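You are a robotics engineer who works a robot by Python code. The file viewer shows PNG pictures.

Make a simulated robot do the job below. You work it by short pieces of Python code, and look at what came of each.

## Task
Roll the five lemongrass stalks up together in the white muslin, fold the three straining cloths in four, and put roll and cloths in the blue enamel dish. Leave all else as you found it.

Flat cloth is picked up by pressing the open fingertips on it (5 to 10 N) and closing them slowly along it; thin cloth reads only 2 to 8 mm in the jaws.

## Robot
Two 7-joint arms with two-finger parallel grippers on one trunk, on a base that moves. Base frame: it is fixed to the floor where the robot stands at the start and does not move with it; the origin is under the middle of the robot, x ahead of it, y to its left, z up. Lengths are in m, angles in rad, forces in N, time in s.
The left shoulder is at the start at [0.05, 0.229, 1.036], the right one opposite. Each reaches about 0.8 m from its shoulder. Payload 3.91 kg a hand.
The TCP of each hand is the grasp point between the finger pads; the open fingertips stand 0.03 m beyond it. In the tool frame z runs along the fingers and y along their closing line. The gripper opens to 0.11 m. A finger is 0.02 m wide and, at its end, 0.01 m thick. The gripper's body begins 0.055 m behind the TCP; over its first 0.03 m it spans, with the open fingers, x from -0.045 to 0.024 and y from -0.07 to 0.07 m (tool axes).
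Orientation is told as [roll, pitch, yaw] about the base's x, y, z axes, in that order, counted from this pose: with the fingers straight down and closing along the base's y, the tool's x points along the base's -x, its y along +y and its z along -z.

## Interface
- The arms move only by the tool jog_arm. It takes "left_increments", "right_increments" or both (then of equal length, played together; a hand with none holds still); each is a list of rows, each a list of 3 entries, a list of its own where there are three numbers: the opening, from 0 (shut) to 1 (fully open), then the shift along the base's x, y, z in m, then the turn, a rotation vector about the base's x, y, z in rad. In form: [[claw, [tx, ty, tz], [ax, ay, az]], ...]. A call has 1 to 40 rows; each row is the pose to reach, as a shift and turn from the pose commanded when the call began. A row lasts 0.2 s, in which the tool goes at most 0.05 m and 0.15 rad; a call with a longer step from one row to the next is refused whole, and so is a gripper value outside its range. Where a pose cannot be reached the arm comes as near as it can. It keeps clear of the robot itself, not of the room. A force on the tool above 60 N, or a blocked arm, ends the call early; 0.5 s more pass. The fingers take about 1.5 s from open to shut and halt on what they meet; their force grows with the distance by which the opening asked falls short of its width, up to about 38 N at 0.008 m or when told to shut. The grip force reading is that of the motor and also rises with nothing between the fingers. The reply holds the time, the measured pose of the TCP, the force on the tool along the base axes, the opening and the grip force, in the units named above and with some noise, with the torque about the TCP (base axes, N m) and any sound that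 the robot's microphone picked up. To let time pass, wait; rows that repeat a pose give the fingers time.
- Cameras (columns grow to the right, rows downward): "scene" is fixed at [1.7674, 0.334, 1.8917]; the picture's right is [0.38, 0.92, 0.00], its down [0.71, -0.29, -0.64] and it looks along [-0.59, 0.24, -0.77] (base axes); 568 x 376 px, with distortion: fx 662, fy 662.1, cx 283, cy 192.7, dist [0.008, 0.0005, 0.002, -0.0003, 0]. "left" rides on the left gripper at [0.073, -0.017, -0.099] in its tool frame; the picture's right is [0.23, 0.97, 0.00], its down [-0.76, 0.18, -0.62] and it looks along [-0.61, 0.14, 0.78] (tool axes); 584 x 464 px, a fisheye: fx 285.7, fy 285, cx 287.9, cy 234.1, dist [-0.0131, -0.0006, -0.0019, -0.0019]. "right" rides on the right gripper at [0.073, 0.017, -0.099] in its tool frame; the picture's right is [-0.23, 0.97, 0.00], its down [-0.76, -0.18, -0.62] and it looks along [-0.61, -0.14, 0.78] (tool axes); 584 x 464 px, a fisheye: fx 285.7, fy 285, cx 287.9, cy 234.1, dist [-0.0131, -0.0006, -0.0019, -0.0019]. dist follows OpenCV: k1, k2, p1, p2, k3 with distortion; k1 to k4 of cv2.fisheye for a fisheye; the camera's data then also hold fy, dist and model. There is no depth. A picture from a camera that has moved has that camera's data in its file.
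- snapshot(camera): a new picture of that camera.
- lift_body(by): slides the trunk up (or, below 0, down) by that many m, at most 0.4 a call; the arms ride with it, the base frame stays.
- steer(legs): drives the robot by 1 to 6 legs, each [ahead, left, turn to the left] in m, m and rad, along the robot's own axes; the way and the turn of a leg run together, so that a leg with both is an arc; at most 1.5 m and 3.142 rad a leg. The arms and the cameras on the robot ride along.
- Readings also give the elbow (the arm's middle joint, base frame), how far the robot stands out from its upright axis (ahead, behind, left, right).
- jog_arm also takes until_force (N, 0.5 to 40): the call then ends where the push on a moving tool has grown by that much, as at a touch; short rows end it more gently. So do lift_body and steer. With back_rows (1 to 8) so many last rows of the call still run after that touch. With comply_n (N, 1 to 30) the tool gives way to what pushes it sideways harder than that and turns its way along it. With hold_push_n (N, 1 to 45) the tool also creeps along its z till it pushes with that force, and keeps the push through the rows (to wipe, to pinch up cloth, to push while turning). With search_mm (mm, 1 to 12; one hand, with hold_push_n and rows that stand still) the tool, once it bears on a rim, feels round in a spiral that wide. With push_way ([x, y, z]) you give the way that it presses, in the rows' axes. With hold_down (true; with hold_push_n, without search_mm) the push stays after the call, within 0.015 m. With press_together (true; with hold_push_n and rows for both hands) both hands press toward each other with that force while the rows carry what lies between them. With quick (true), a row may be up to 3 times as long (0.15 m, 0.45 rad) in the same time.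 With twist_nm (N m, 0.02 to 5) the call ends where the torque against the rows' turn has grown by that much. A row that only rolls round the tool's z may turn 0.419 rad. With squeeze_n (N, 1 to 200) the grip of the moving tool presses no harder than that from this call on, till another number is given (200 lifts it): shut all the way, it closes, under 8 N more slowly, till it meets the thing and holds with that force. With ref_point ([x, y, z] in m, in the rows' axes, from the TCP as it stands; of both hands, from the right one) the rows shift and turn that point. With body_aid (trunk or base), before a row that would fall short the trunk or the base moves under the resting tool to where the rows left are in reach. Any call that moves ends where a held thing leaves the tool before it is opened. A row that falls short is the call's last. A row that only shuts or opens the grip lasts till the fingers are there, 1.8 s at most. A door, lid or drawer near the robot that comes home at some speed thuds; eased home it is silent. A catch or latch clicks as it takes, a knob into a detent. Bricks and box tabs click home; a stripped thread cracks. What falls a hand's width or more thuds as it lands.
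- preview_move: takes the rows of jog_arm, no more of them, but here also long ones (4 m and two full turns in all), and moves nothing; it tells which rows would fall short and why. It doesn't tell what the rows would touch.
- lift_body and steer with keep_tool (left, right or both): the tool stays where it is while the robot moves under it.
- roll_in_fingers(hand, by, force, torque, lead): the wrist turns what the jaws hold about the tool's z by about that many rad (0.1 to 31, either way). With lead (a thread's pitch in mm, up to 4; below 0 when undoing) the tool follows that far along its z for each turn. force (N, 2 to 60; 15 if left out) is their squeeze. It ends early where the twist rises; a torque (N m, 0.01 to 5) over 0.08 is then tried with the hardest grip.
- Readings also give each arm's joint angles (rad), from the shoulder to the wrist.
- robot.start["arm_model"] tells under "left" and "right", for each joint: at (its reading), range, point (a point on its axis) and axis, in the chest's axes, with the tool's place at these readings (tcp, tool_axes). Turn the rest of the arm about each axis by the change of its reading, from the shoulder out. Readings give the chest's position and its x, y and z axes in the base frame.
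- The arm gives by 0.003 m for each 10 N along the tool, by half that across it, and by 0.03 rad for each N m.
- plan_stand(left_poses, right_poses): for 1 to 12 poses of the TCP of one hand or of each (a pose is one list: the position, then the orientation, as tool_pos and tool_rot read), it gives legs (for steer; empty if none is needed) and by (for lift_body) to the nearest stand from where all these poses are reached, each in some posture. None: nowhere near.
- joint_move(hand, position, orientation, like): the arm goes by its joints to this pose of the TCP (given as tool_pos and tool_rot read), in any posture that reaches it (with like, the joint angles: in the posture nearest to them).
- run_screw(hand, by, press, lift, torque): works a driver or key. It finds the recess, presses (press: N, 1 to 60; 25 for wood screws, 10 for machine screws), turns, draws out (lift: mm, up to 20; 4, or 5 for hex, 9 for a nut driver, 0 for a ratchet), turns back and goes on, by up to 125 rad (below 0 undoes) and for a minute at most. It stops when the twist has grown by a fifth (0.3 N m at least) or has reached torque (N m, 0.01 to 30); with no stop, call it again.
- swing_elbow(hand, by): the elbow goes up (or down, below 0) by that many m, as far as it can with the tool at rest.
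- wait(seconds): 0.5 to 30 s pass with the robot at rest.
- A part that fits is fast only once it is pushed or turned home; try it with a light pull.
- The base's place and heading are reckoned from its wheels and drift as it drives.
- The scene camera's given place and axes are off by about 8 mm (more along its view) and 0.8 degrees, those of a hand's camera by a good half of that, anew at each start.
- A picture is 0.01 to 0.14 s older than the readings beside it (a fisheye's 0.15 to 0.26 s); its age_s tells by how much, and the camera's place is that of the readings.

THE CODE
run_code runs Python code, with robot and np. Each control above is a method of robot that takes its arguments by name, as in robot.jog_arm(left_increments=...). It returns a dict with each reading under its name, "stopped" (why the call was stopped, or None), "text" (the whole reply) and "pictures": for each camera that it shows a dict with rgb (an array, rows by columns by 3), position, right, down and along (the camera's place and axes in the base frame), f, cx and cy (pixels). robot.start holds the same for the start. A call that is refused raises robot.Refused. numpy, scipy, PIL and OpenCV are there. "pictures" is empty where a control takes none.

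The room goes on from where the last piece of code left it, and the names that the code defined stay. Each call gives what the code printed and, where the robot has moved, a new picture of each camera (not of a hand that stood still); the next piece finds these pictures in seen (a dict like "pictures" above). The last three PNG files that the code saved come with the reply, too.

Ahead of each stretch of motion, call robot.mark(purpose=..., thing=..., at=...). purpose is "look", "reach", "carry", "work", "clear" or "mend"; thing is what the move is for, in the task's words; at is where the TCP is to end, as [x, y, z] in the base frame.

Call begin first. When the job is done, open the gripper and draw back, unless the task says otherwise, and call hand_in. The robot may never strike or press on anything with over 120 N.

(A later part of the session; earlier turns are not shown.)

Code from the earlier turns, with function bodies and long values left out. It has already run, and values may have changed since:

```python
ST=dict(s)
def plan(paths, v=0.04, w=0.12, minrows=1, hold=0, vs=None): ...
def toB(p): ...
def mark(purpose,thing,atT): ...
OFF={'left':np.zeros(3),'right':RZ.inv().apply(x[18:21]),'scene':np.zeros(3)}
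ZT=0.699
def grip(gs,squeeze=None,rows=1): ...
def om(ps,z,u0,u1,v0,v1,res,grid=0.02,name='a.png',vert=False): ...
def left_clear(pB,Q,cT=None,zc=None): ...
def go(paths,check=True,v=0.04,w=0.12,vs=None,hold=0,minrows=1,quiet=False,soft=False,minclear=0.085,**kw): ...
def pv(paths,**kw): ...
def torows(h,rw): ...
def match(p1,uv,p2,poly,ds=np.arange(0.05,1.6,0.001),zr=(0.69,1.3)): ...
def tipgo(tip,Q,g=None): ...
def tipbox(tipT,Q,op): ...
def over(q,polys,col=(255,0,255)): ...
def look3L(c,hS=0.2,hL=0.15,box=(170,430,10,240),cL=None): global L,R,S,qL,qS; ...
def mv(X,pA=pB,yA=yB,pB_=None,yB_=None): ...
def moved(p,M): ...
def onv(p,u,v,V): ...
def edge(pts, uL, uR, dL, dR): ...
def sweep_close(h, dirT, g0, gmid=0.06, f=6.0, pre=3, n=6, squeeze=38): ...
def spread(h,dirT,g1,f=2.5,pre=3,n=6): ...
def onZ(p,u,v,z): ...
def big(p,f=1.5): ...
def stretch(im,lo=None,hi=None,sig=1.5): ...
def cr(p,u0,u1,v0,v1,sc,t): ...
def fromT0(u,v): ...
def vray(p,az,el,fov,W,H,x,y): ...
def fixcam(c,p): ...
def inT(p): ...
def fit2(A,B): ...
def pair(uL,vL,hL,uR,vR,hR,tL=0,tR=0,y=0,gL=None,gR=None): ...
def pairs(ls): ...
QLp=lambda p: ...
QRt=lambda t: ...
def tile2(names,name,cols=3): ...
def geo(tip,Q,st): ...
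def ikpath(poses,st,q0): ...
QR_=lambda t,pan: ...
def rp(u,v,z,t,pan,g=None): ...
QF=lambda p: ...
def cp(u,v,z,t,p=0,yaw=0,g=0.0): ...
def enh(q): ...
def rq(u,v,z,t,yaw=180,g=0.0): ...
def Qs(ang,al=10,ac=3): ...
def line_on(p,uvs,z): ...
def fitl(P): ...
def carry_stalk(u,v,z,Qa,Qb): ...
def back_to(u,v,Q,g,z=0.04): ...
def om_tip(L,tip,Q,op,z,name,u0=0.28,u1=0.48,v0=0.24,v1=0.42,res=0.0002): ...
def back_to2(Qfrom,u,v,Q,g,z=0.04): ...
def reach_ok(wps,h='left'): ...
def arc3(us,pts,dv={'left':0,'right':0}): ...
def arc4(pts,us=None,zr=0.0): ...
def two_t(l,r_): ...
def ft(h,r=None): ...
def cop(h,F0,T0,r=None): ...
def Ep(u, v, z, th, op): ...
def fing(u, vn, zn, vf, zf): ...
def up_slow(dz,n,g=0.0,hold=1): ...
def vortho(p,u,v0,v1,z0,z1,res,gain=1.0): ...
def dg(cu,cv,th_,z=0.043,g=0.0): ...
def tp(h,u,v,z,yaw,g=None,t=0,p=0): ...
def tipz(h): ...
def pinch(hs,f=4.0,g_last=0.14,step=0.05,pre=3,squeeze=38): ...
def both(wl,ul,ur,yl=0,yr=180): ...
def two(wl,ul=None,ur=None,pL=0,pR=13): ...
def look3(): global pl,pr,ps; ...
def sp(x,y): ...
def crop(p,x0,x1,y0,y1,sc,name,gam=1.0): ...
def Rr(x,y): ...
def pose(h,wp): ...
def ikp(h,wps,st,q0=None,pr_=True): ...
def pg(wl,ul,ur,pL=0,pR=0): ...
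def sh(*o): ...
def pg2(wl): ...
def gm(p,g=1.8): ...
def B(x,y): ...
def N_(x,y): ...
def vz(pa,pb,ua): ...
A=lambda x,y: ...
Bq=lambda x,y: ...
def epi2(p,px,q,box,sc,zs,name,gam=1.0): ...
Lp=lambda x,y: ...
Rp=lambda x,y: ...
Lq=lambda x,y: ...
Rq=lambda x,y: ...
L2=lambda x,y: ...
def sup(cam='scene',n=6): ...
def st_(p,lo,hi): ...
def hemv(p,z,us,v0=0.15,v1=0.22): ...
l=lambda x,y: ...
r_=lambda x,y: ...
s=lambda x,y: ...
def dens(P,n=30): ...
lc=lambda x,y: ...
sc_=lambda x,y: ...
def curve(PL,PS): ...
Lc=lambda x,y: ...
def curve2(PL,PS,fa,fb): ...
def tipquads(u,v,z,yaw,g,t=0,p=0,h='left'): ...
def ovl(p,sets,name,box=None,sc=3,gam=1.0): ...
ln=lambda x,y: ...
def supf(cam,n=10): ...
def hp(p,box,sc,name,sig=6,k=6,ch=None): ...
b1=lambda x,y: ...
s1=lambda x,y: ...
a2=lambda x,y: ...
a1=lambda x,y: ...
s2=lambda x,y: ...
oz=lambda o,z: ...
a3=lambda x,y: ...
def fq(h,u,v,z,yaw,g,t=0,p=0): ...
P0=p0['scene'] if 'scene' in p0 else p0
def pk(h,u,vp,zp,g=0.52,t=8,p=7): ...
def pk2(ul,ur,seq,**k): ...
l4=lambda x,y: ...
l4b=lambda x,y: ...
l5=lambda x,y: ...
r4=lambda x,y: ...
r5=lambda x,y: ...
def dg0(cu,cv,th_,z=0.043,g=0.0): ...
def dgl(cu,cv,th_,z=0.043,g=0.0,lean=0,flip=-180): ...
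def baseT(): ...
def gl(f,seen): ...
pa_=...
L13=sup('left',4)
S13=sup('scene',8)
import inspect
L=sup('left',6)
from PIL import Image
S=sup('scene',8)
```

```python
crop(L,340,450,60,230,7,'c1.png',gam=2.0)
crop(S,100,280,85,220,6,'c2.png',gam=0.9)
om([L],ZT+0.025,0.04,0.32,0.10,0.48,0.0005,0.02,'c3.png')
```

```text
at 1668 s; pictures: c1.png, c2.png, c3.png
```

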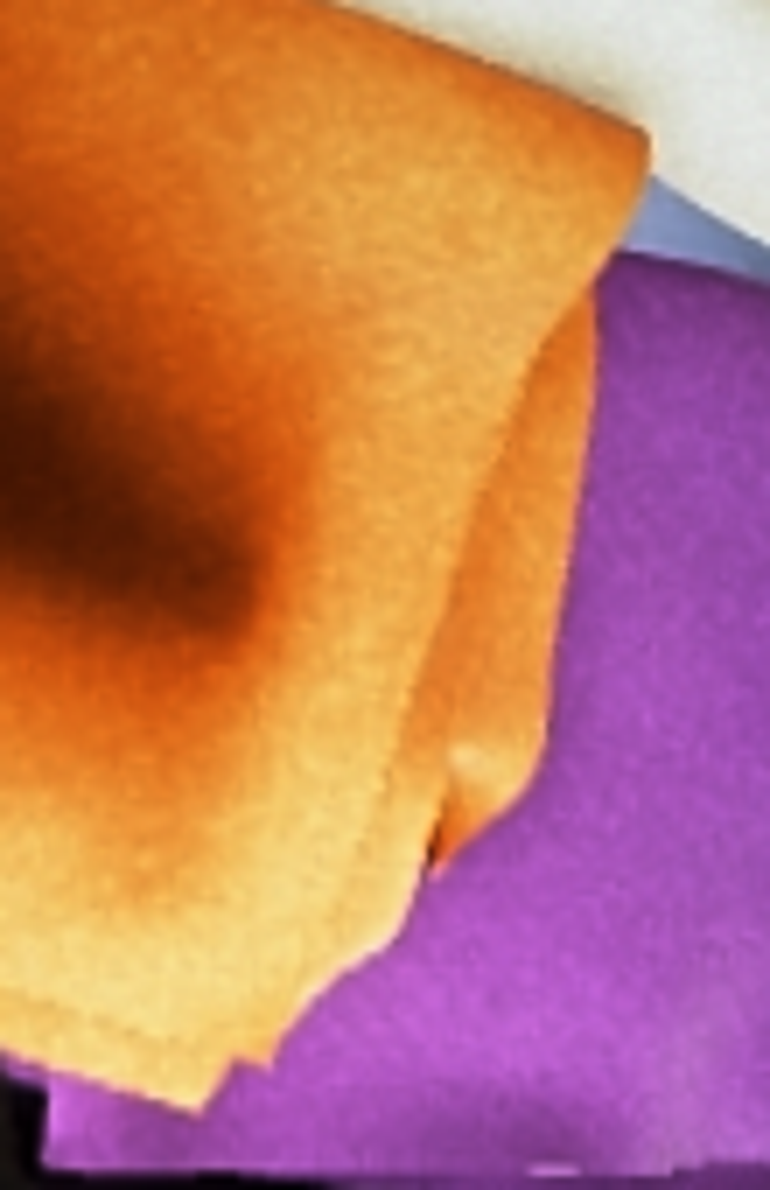

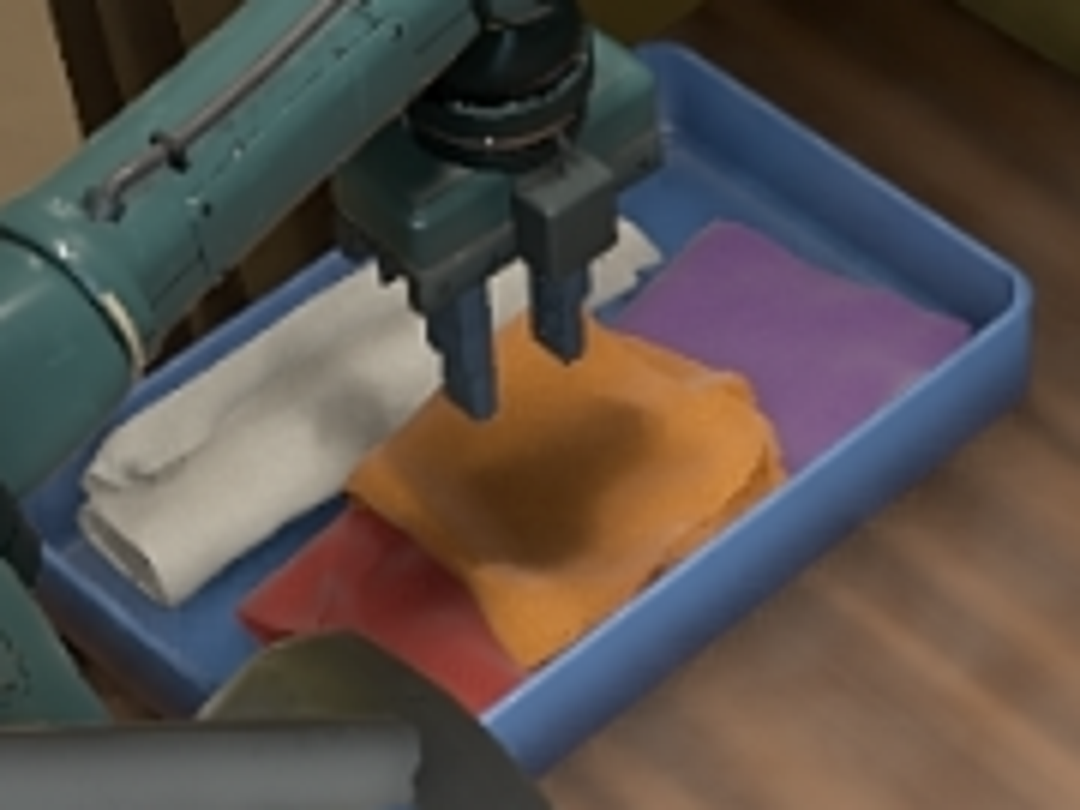

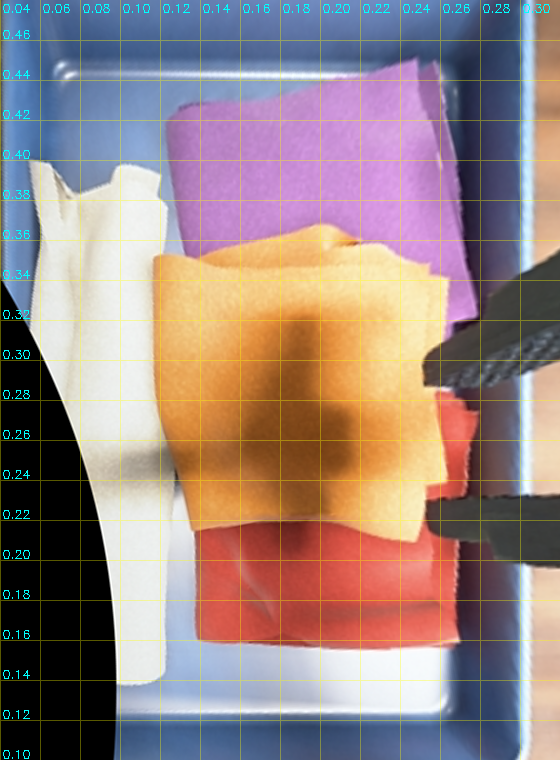

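```python
wl=[cp(0.30,0.26,0.18,0,0,0,0.65),cp(0.46,0.23,0.21,0,0,0,1.0)]
wr=[(None,None,0.75),(None,None,1.0)]
pb={'left':[(toB(np.array(x[0],float)+OFF['left']),)+tuple(x[1:]) for x in wl],'right':wr}
plx=plan(pb,v=0.03)
print(len(plx['left']),min(left_clear(p,q) for g,p,q in plx['left']))
print(torows('right',plx['right'])[-1],torows('left',plx['left'])[-1])
print(robot.preview_move(left_increments=torows('left',plx['left']),right_increments=torows('right',plx['right']))['text'][:400])
```

```text
10 0.09393333990260952
[1.0, [0.0, 0.0, 0.0], [0.0, 0.0, 0.0]] [1.0, [0.21003255931913795, 0.12545414948702371, 0.08419999999999994], [0.06551366142097015, -0.015597477214915471, -0.0006255260097570755]]
every row is in reach
at 1668 s; pictures: scene
```

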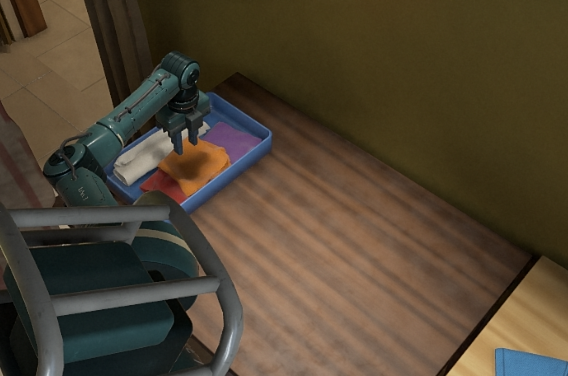

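```python
mark('clear','roll and cloths in the blue enamel dish',list(wl[-1][0]))
r=go({'left':wl,'right':wr},v=0.03,squeeze_n=200)
print(ST['left_opening'],ST['right_opening'])
S2=sup('scene',8); L14=sup('left',6)
crop(S2,90,290,80,225,6,'c1.png',gam=0.9)
Image.fromarray(L14['rgb']).resize((1168,928),Image.BICUBIC).save('c2.png')
Image.fromarray(np.vstack([P0['rgb'],S2['rgb']])).resize((852,1128),Image.BICUBIC).save('c3.png')
```

```text
t=1670.5 stopped=None
  left [0.4613 0.23   0.9386] [0.1 0.2 0.1] F [-0.5, 0.5, -1.4] open 0.11 gf 0.0
  right [1.1278 0.0396 0.9039] [ -3.   -0.2 144.3] F [0.8, -0.3, 0.1] open 0.1081 gf 0.1
  # stops so far: 2
  elbows [ 0.2938 -0.004   1.042 ] [ 1.2027 -0.2533  1.023 ]
0.11 0.1081
at 1671 s; pictures: scene, right, left, c1.png, c2.png, c3.png
```

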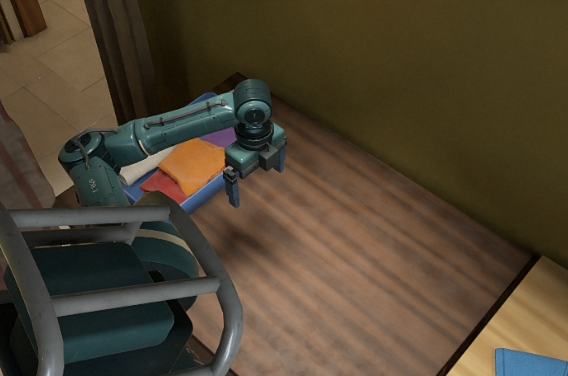

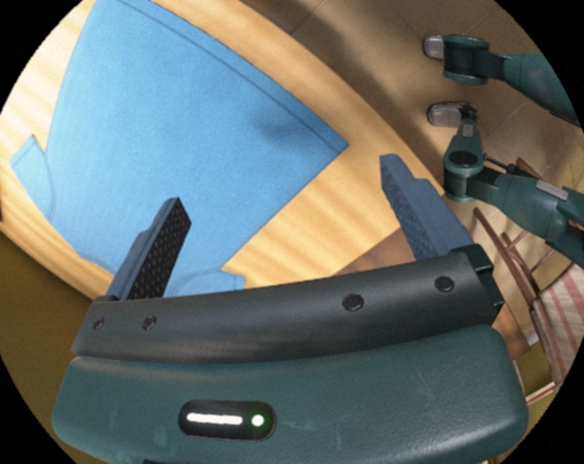

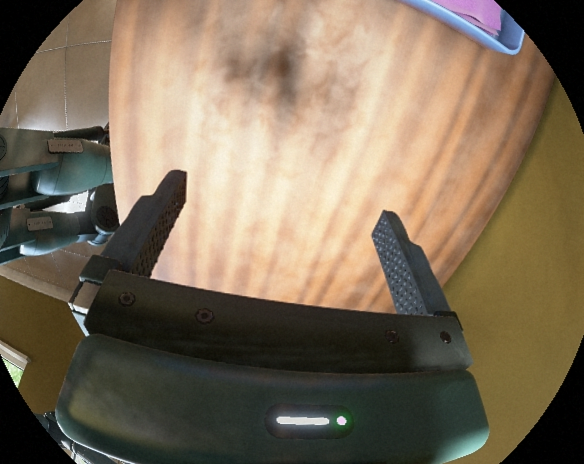

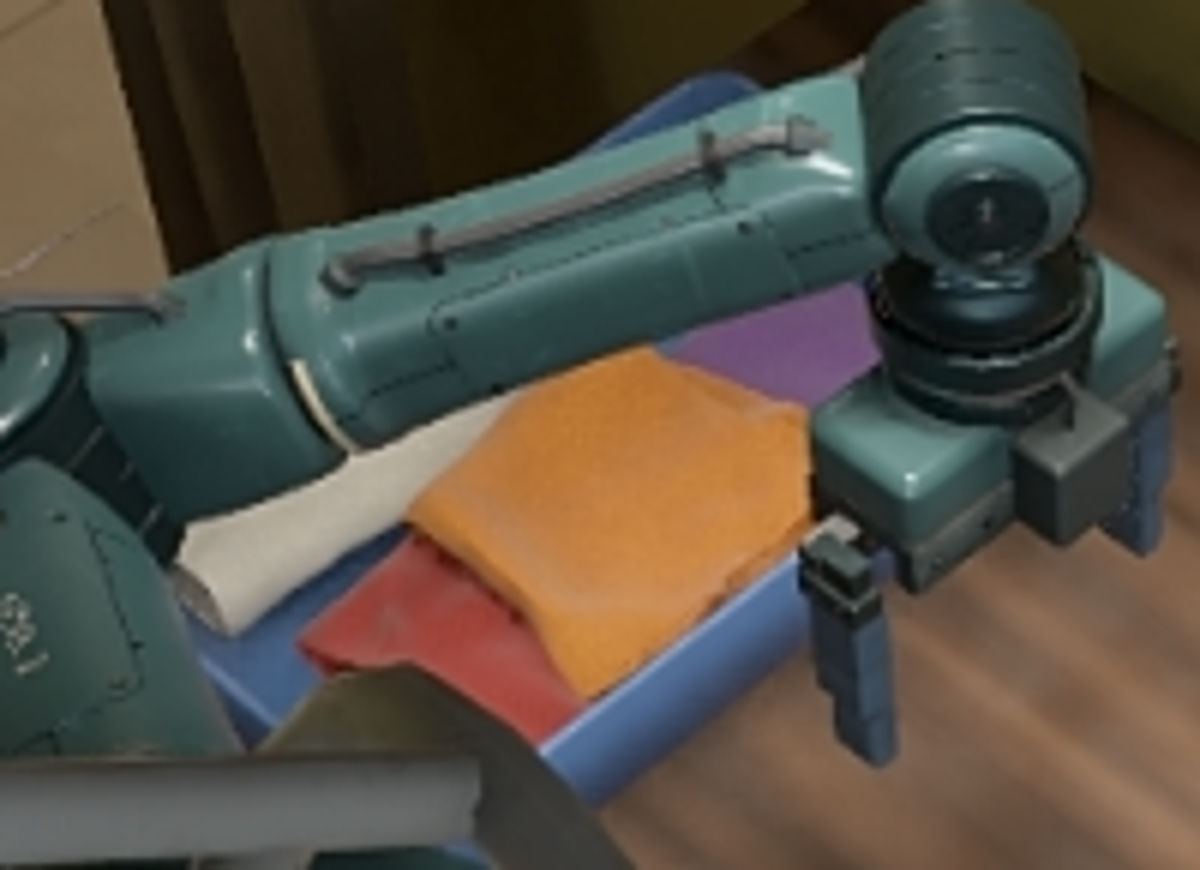

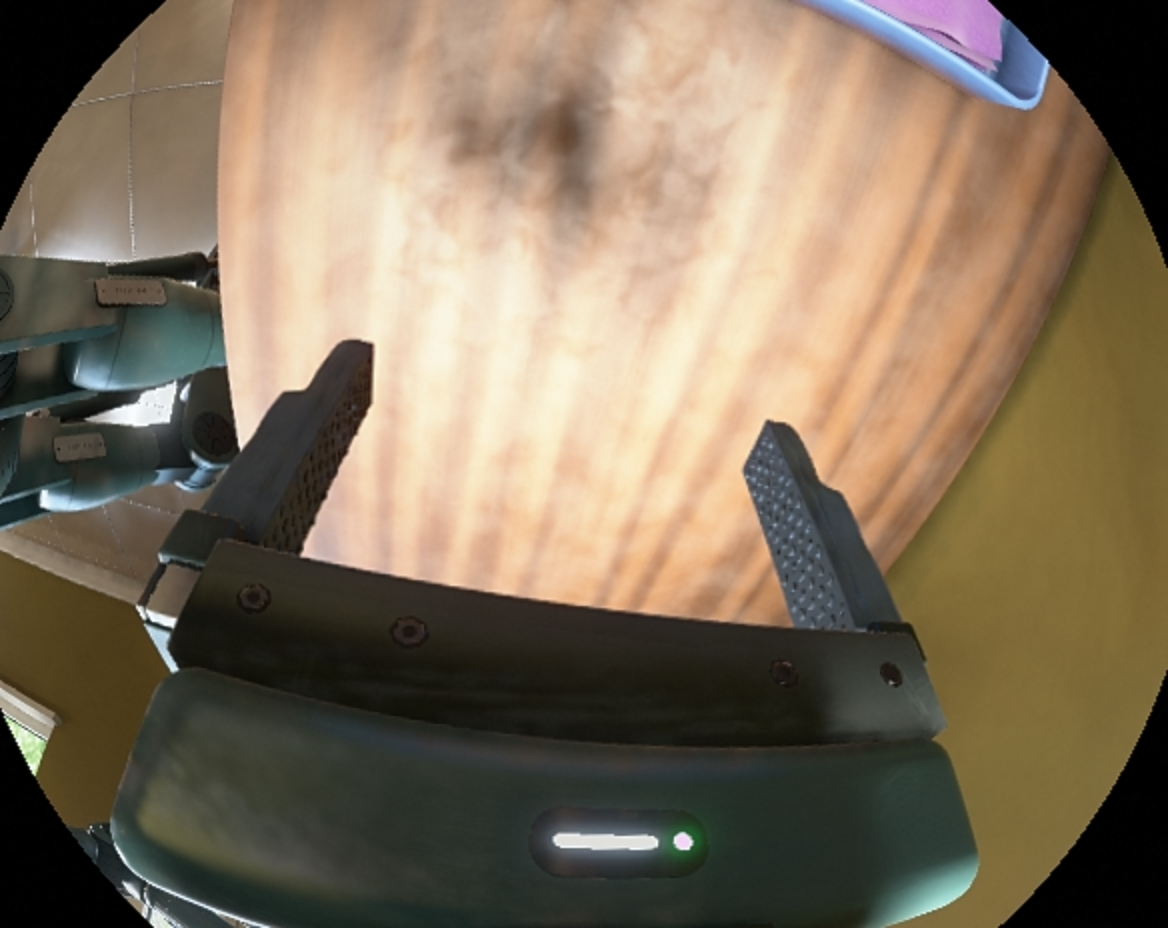

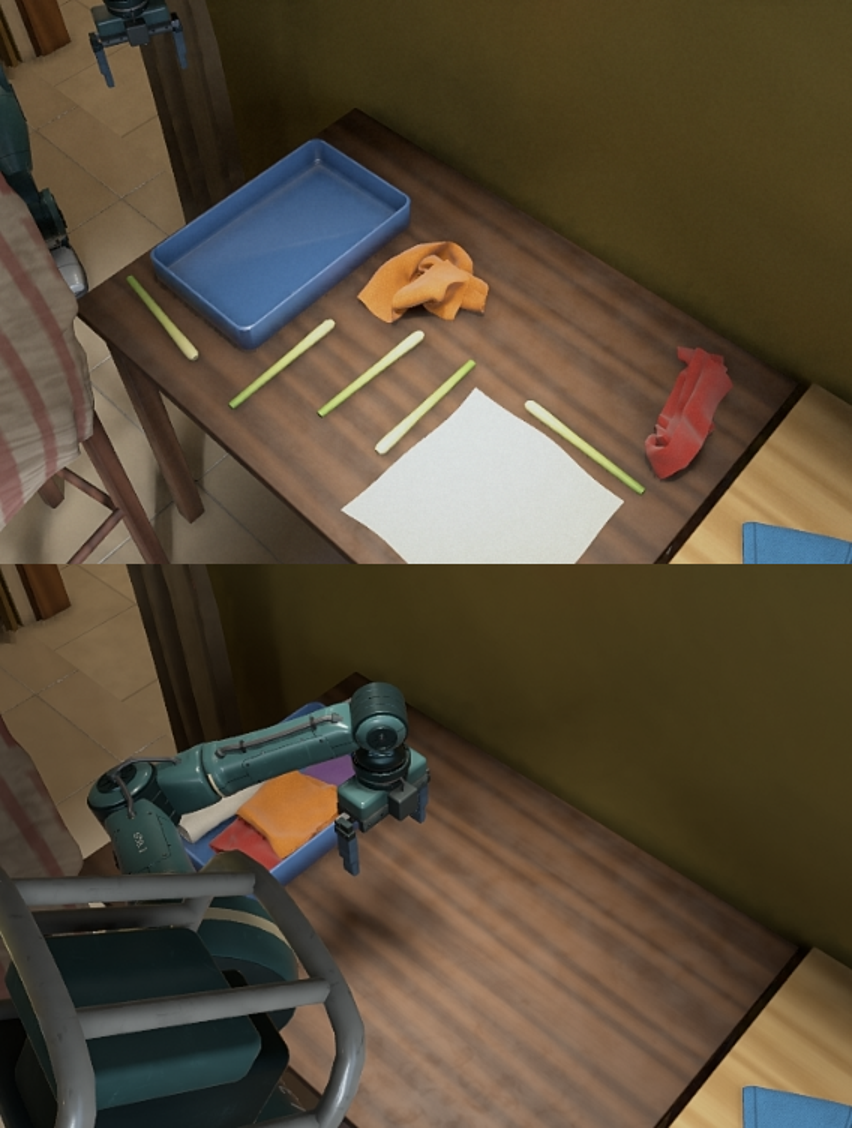

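Request:
hand_in()

```text
Handed in.
```

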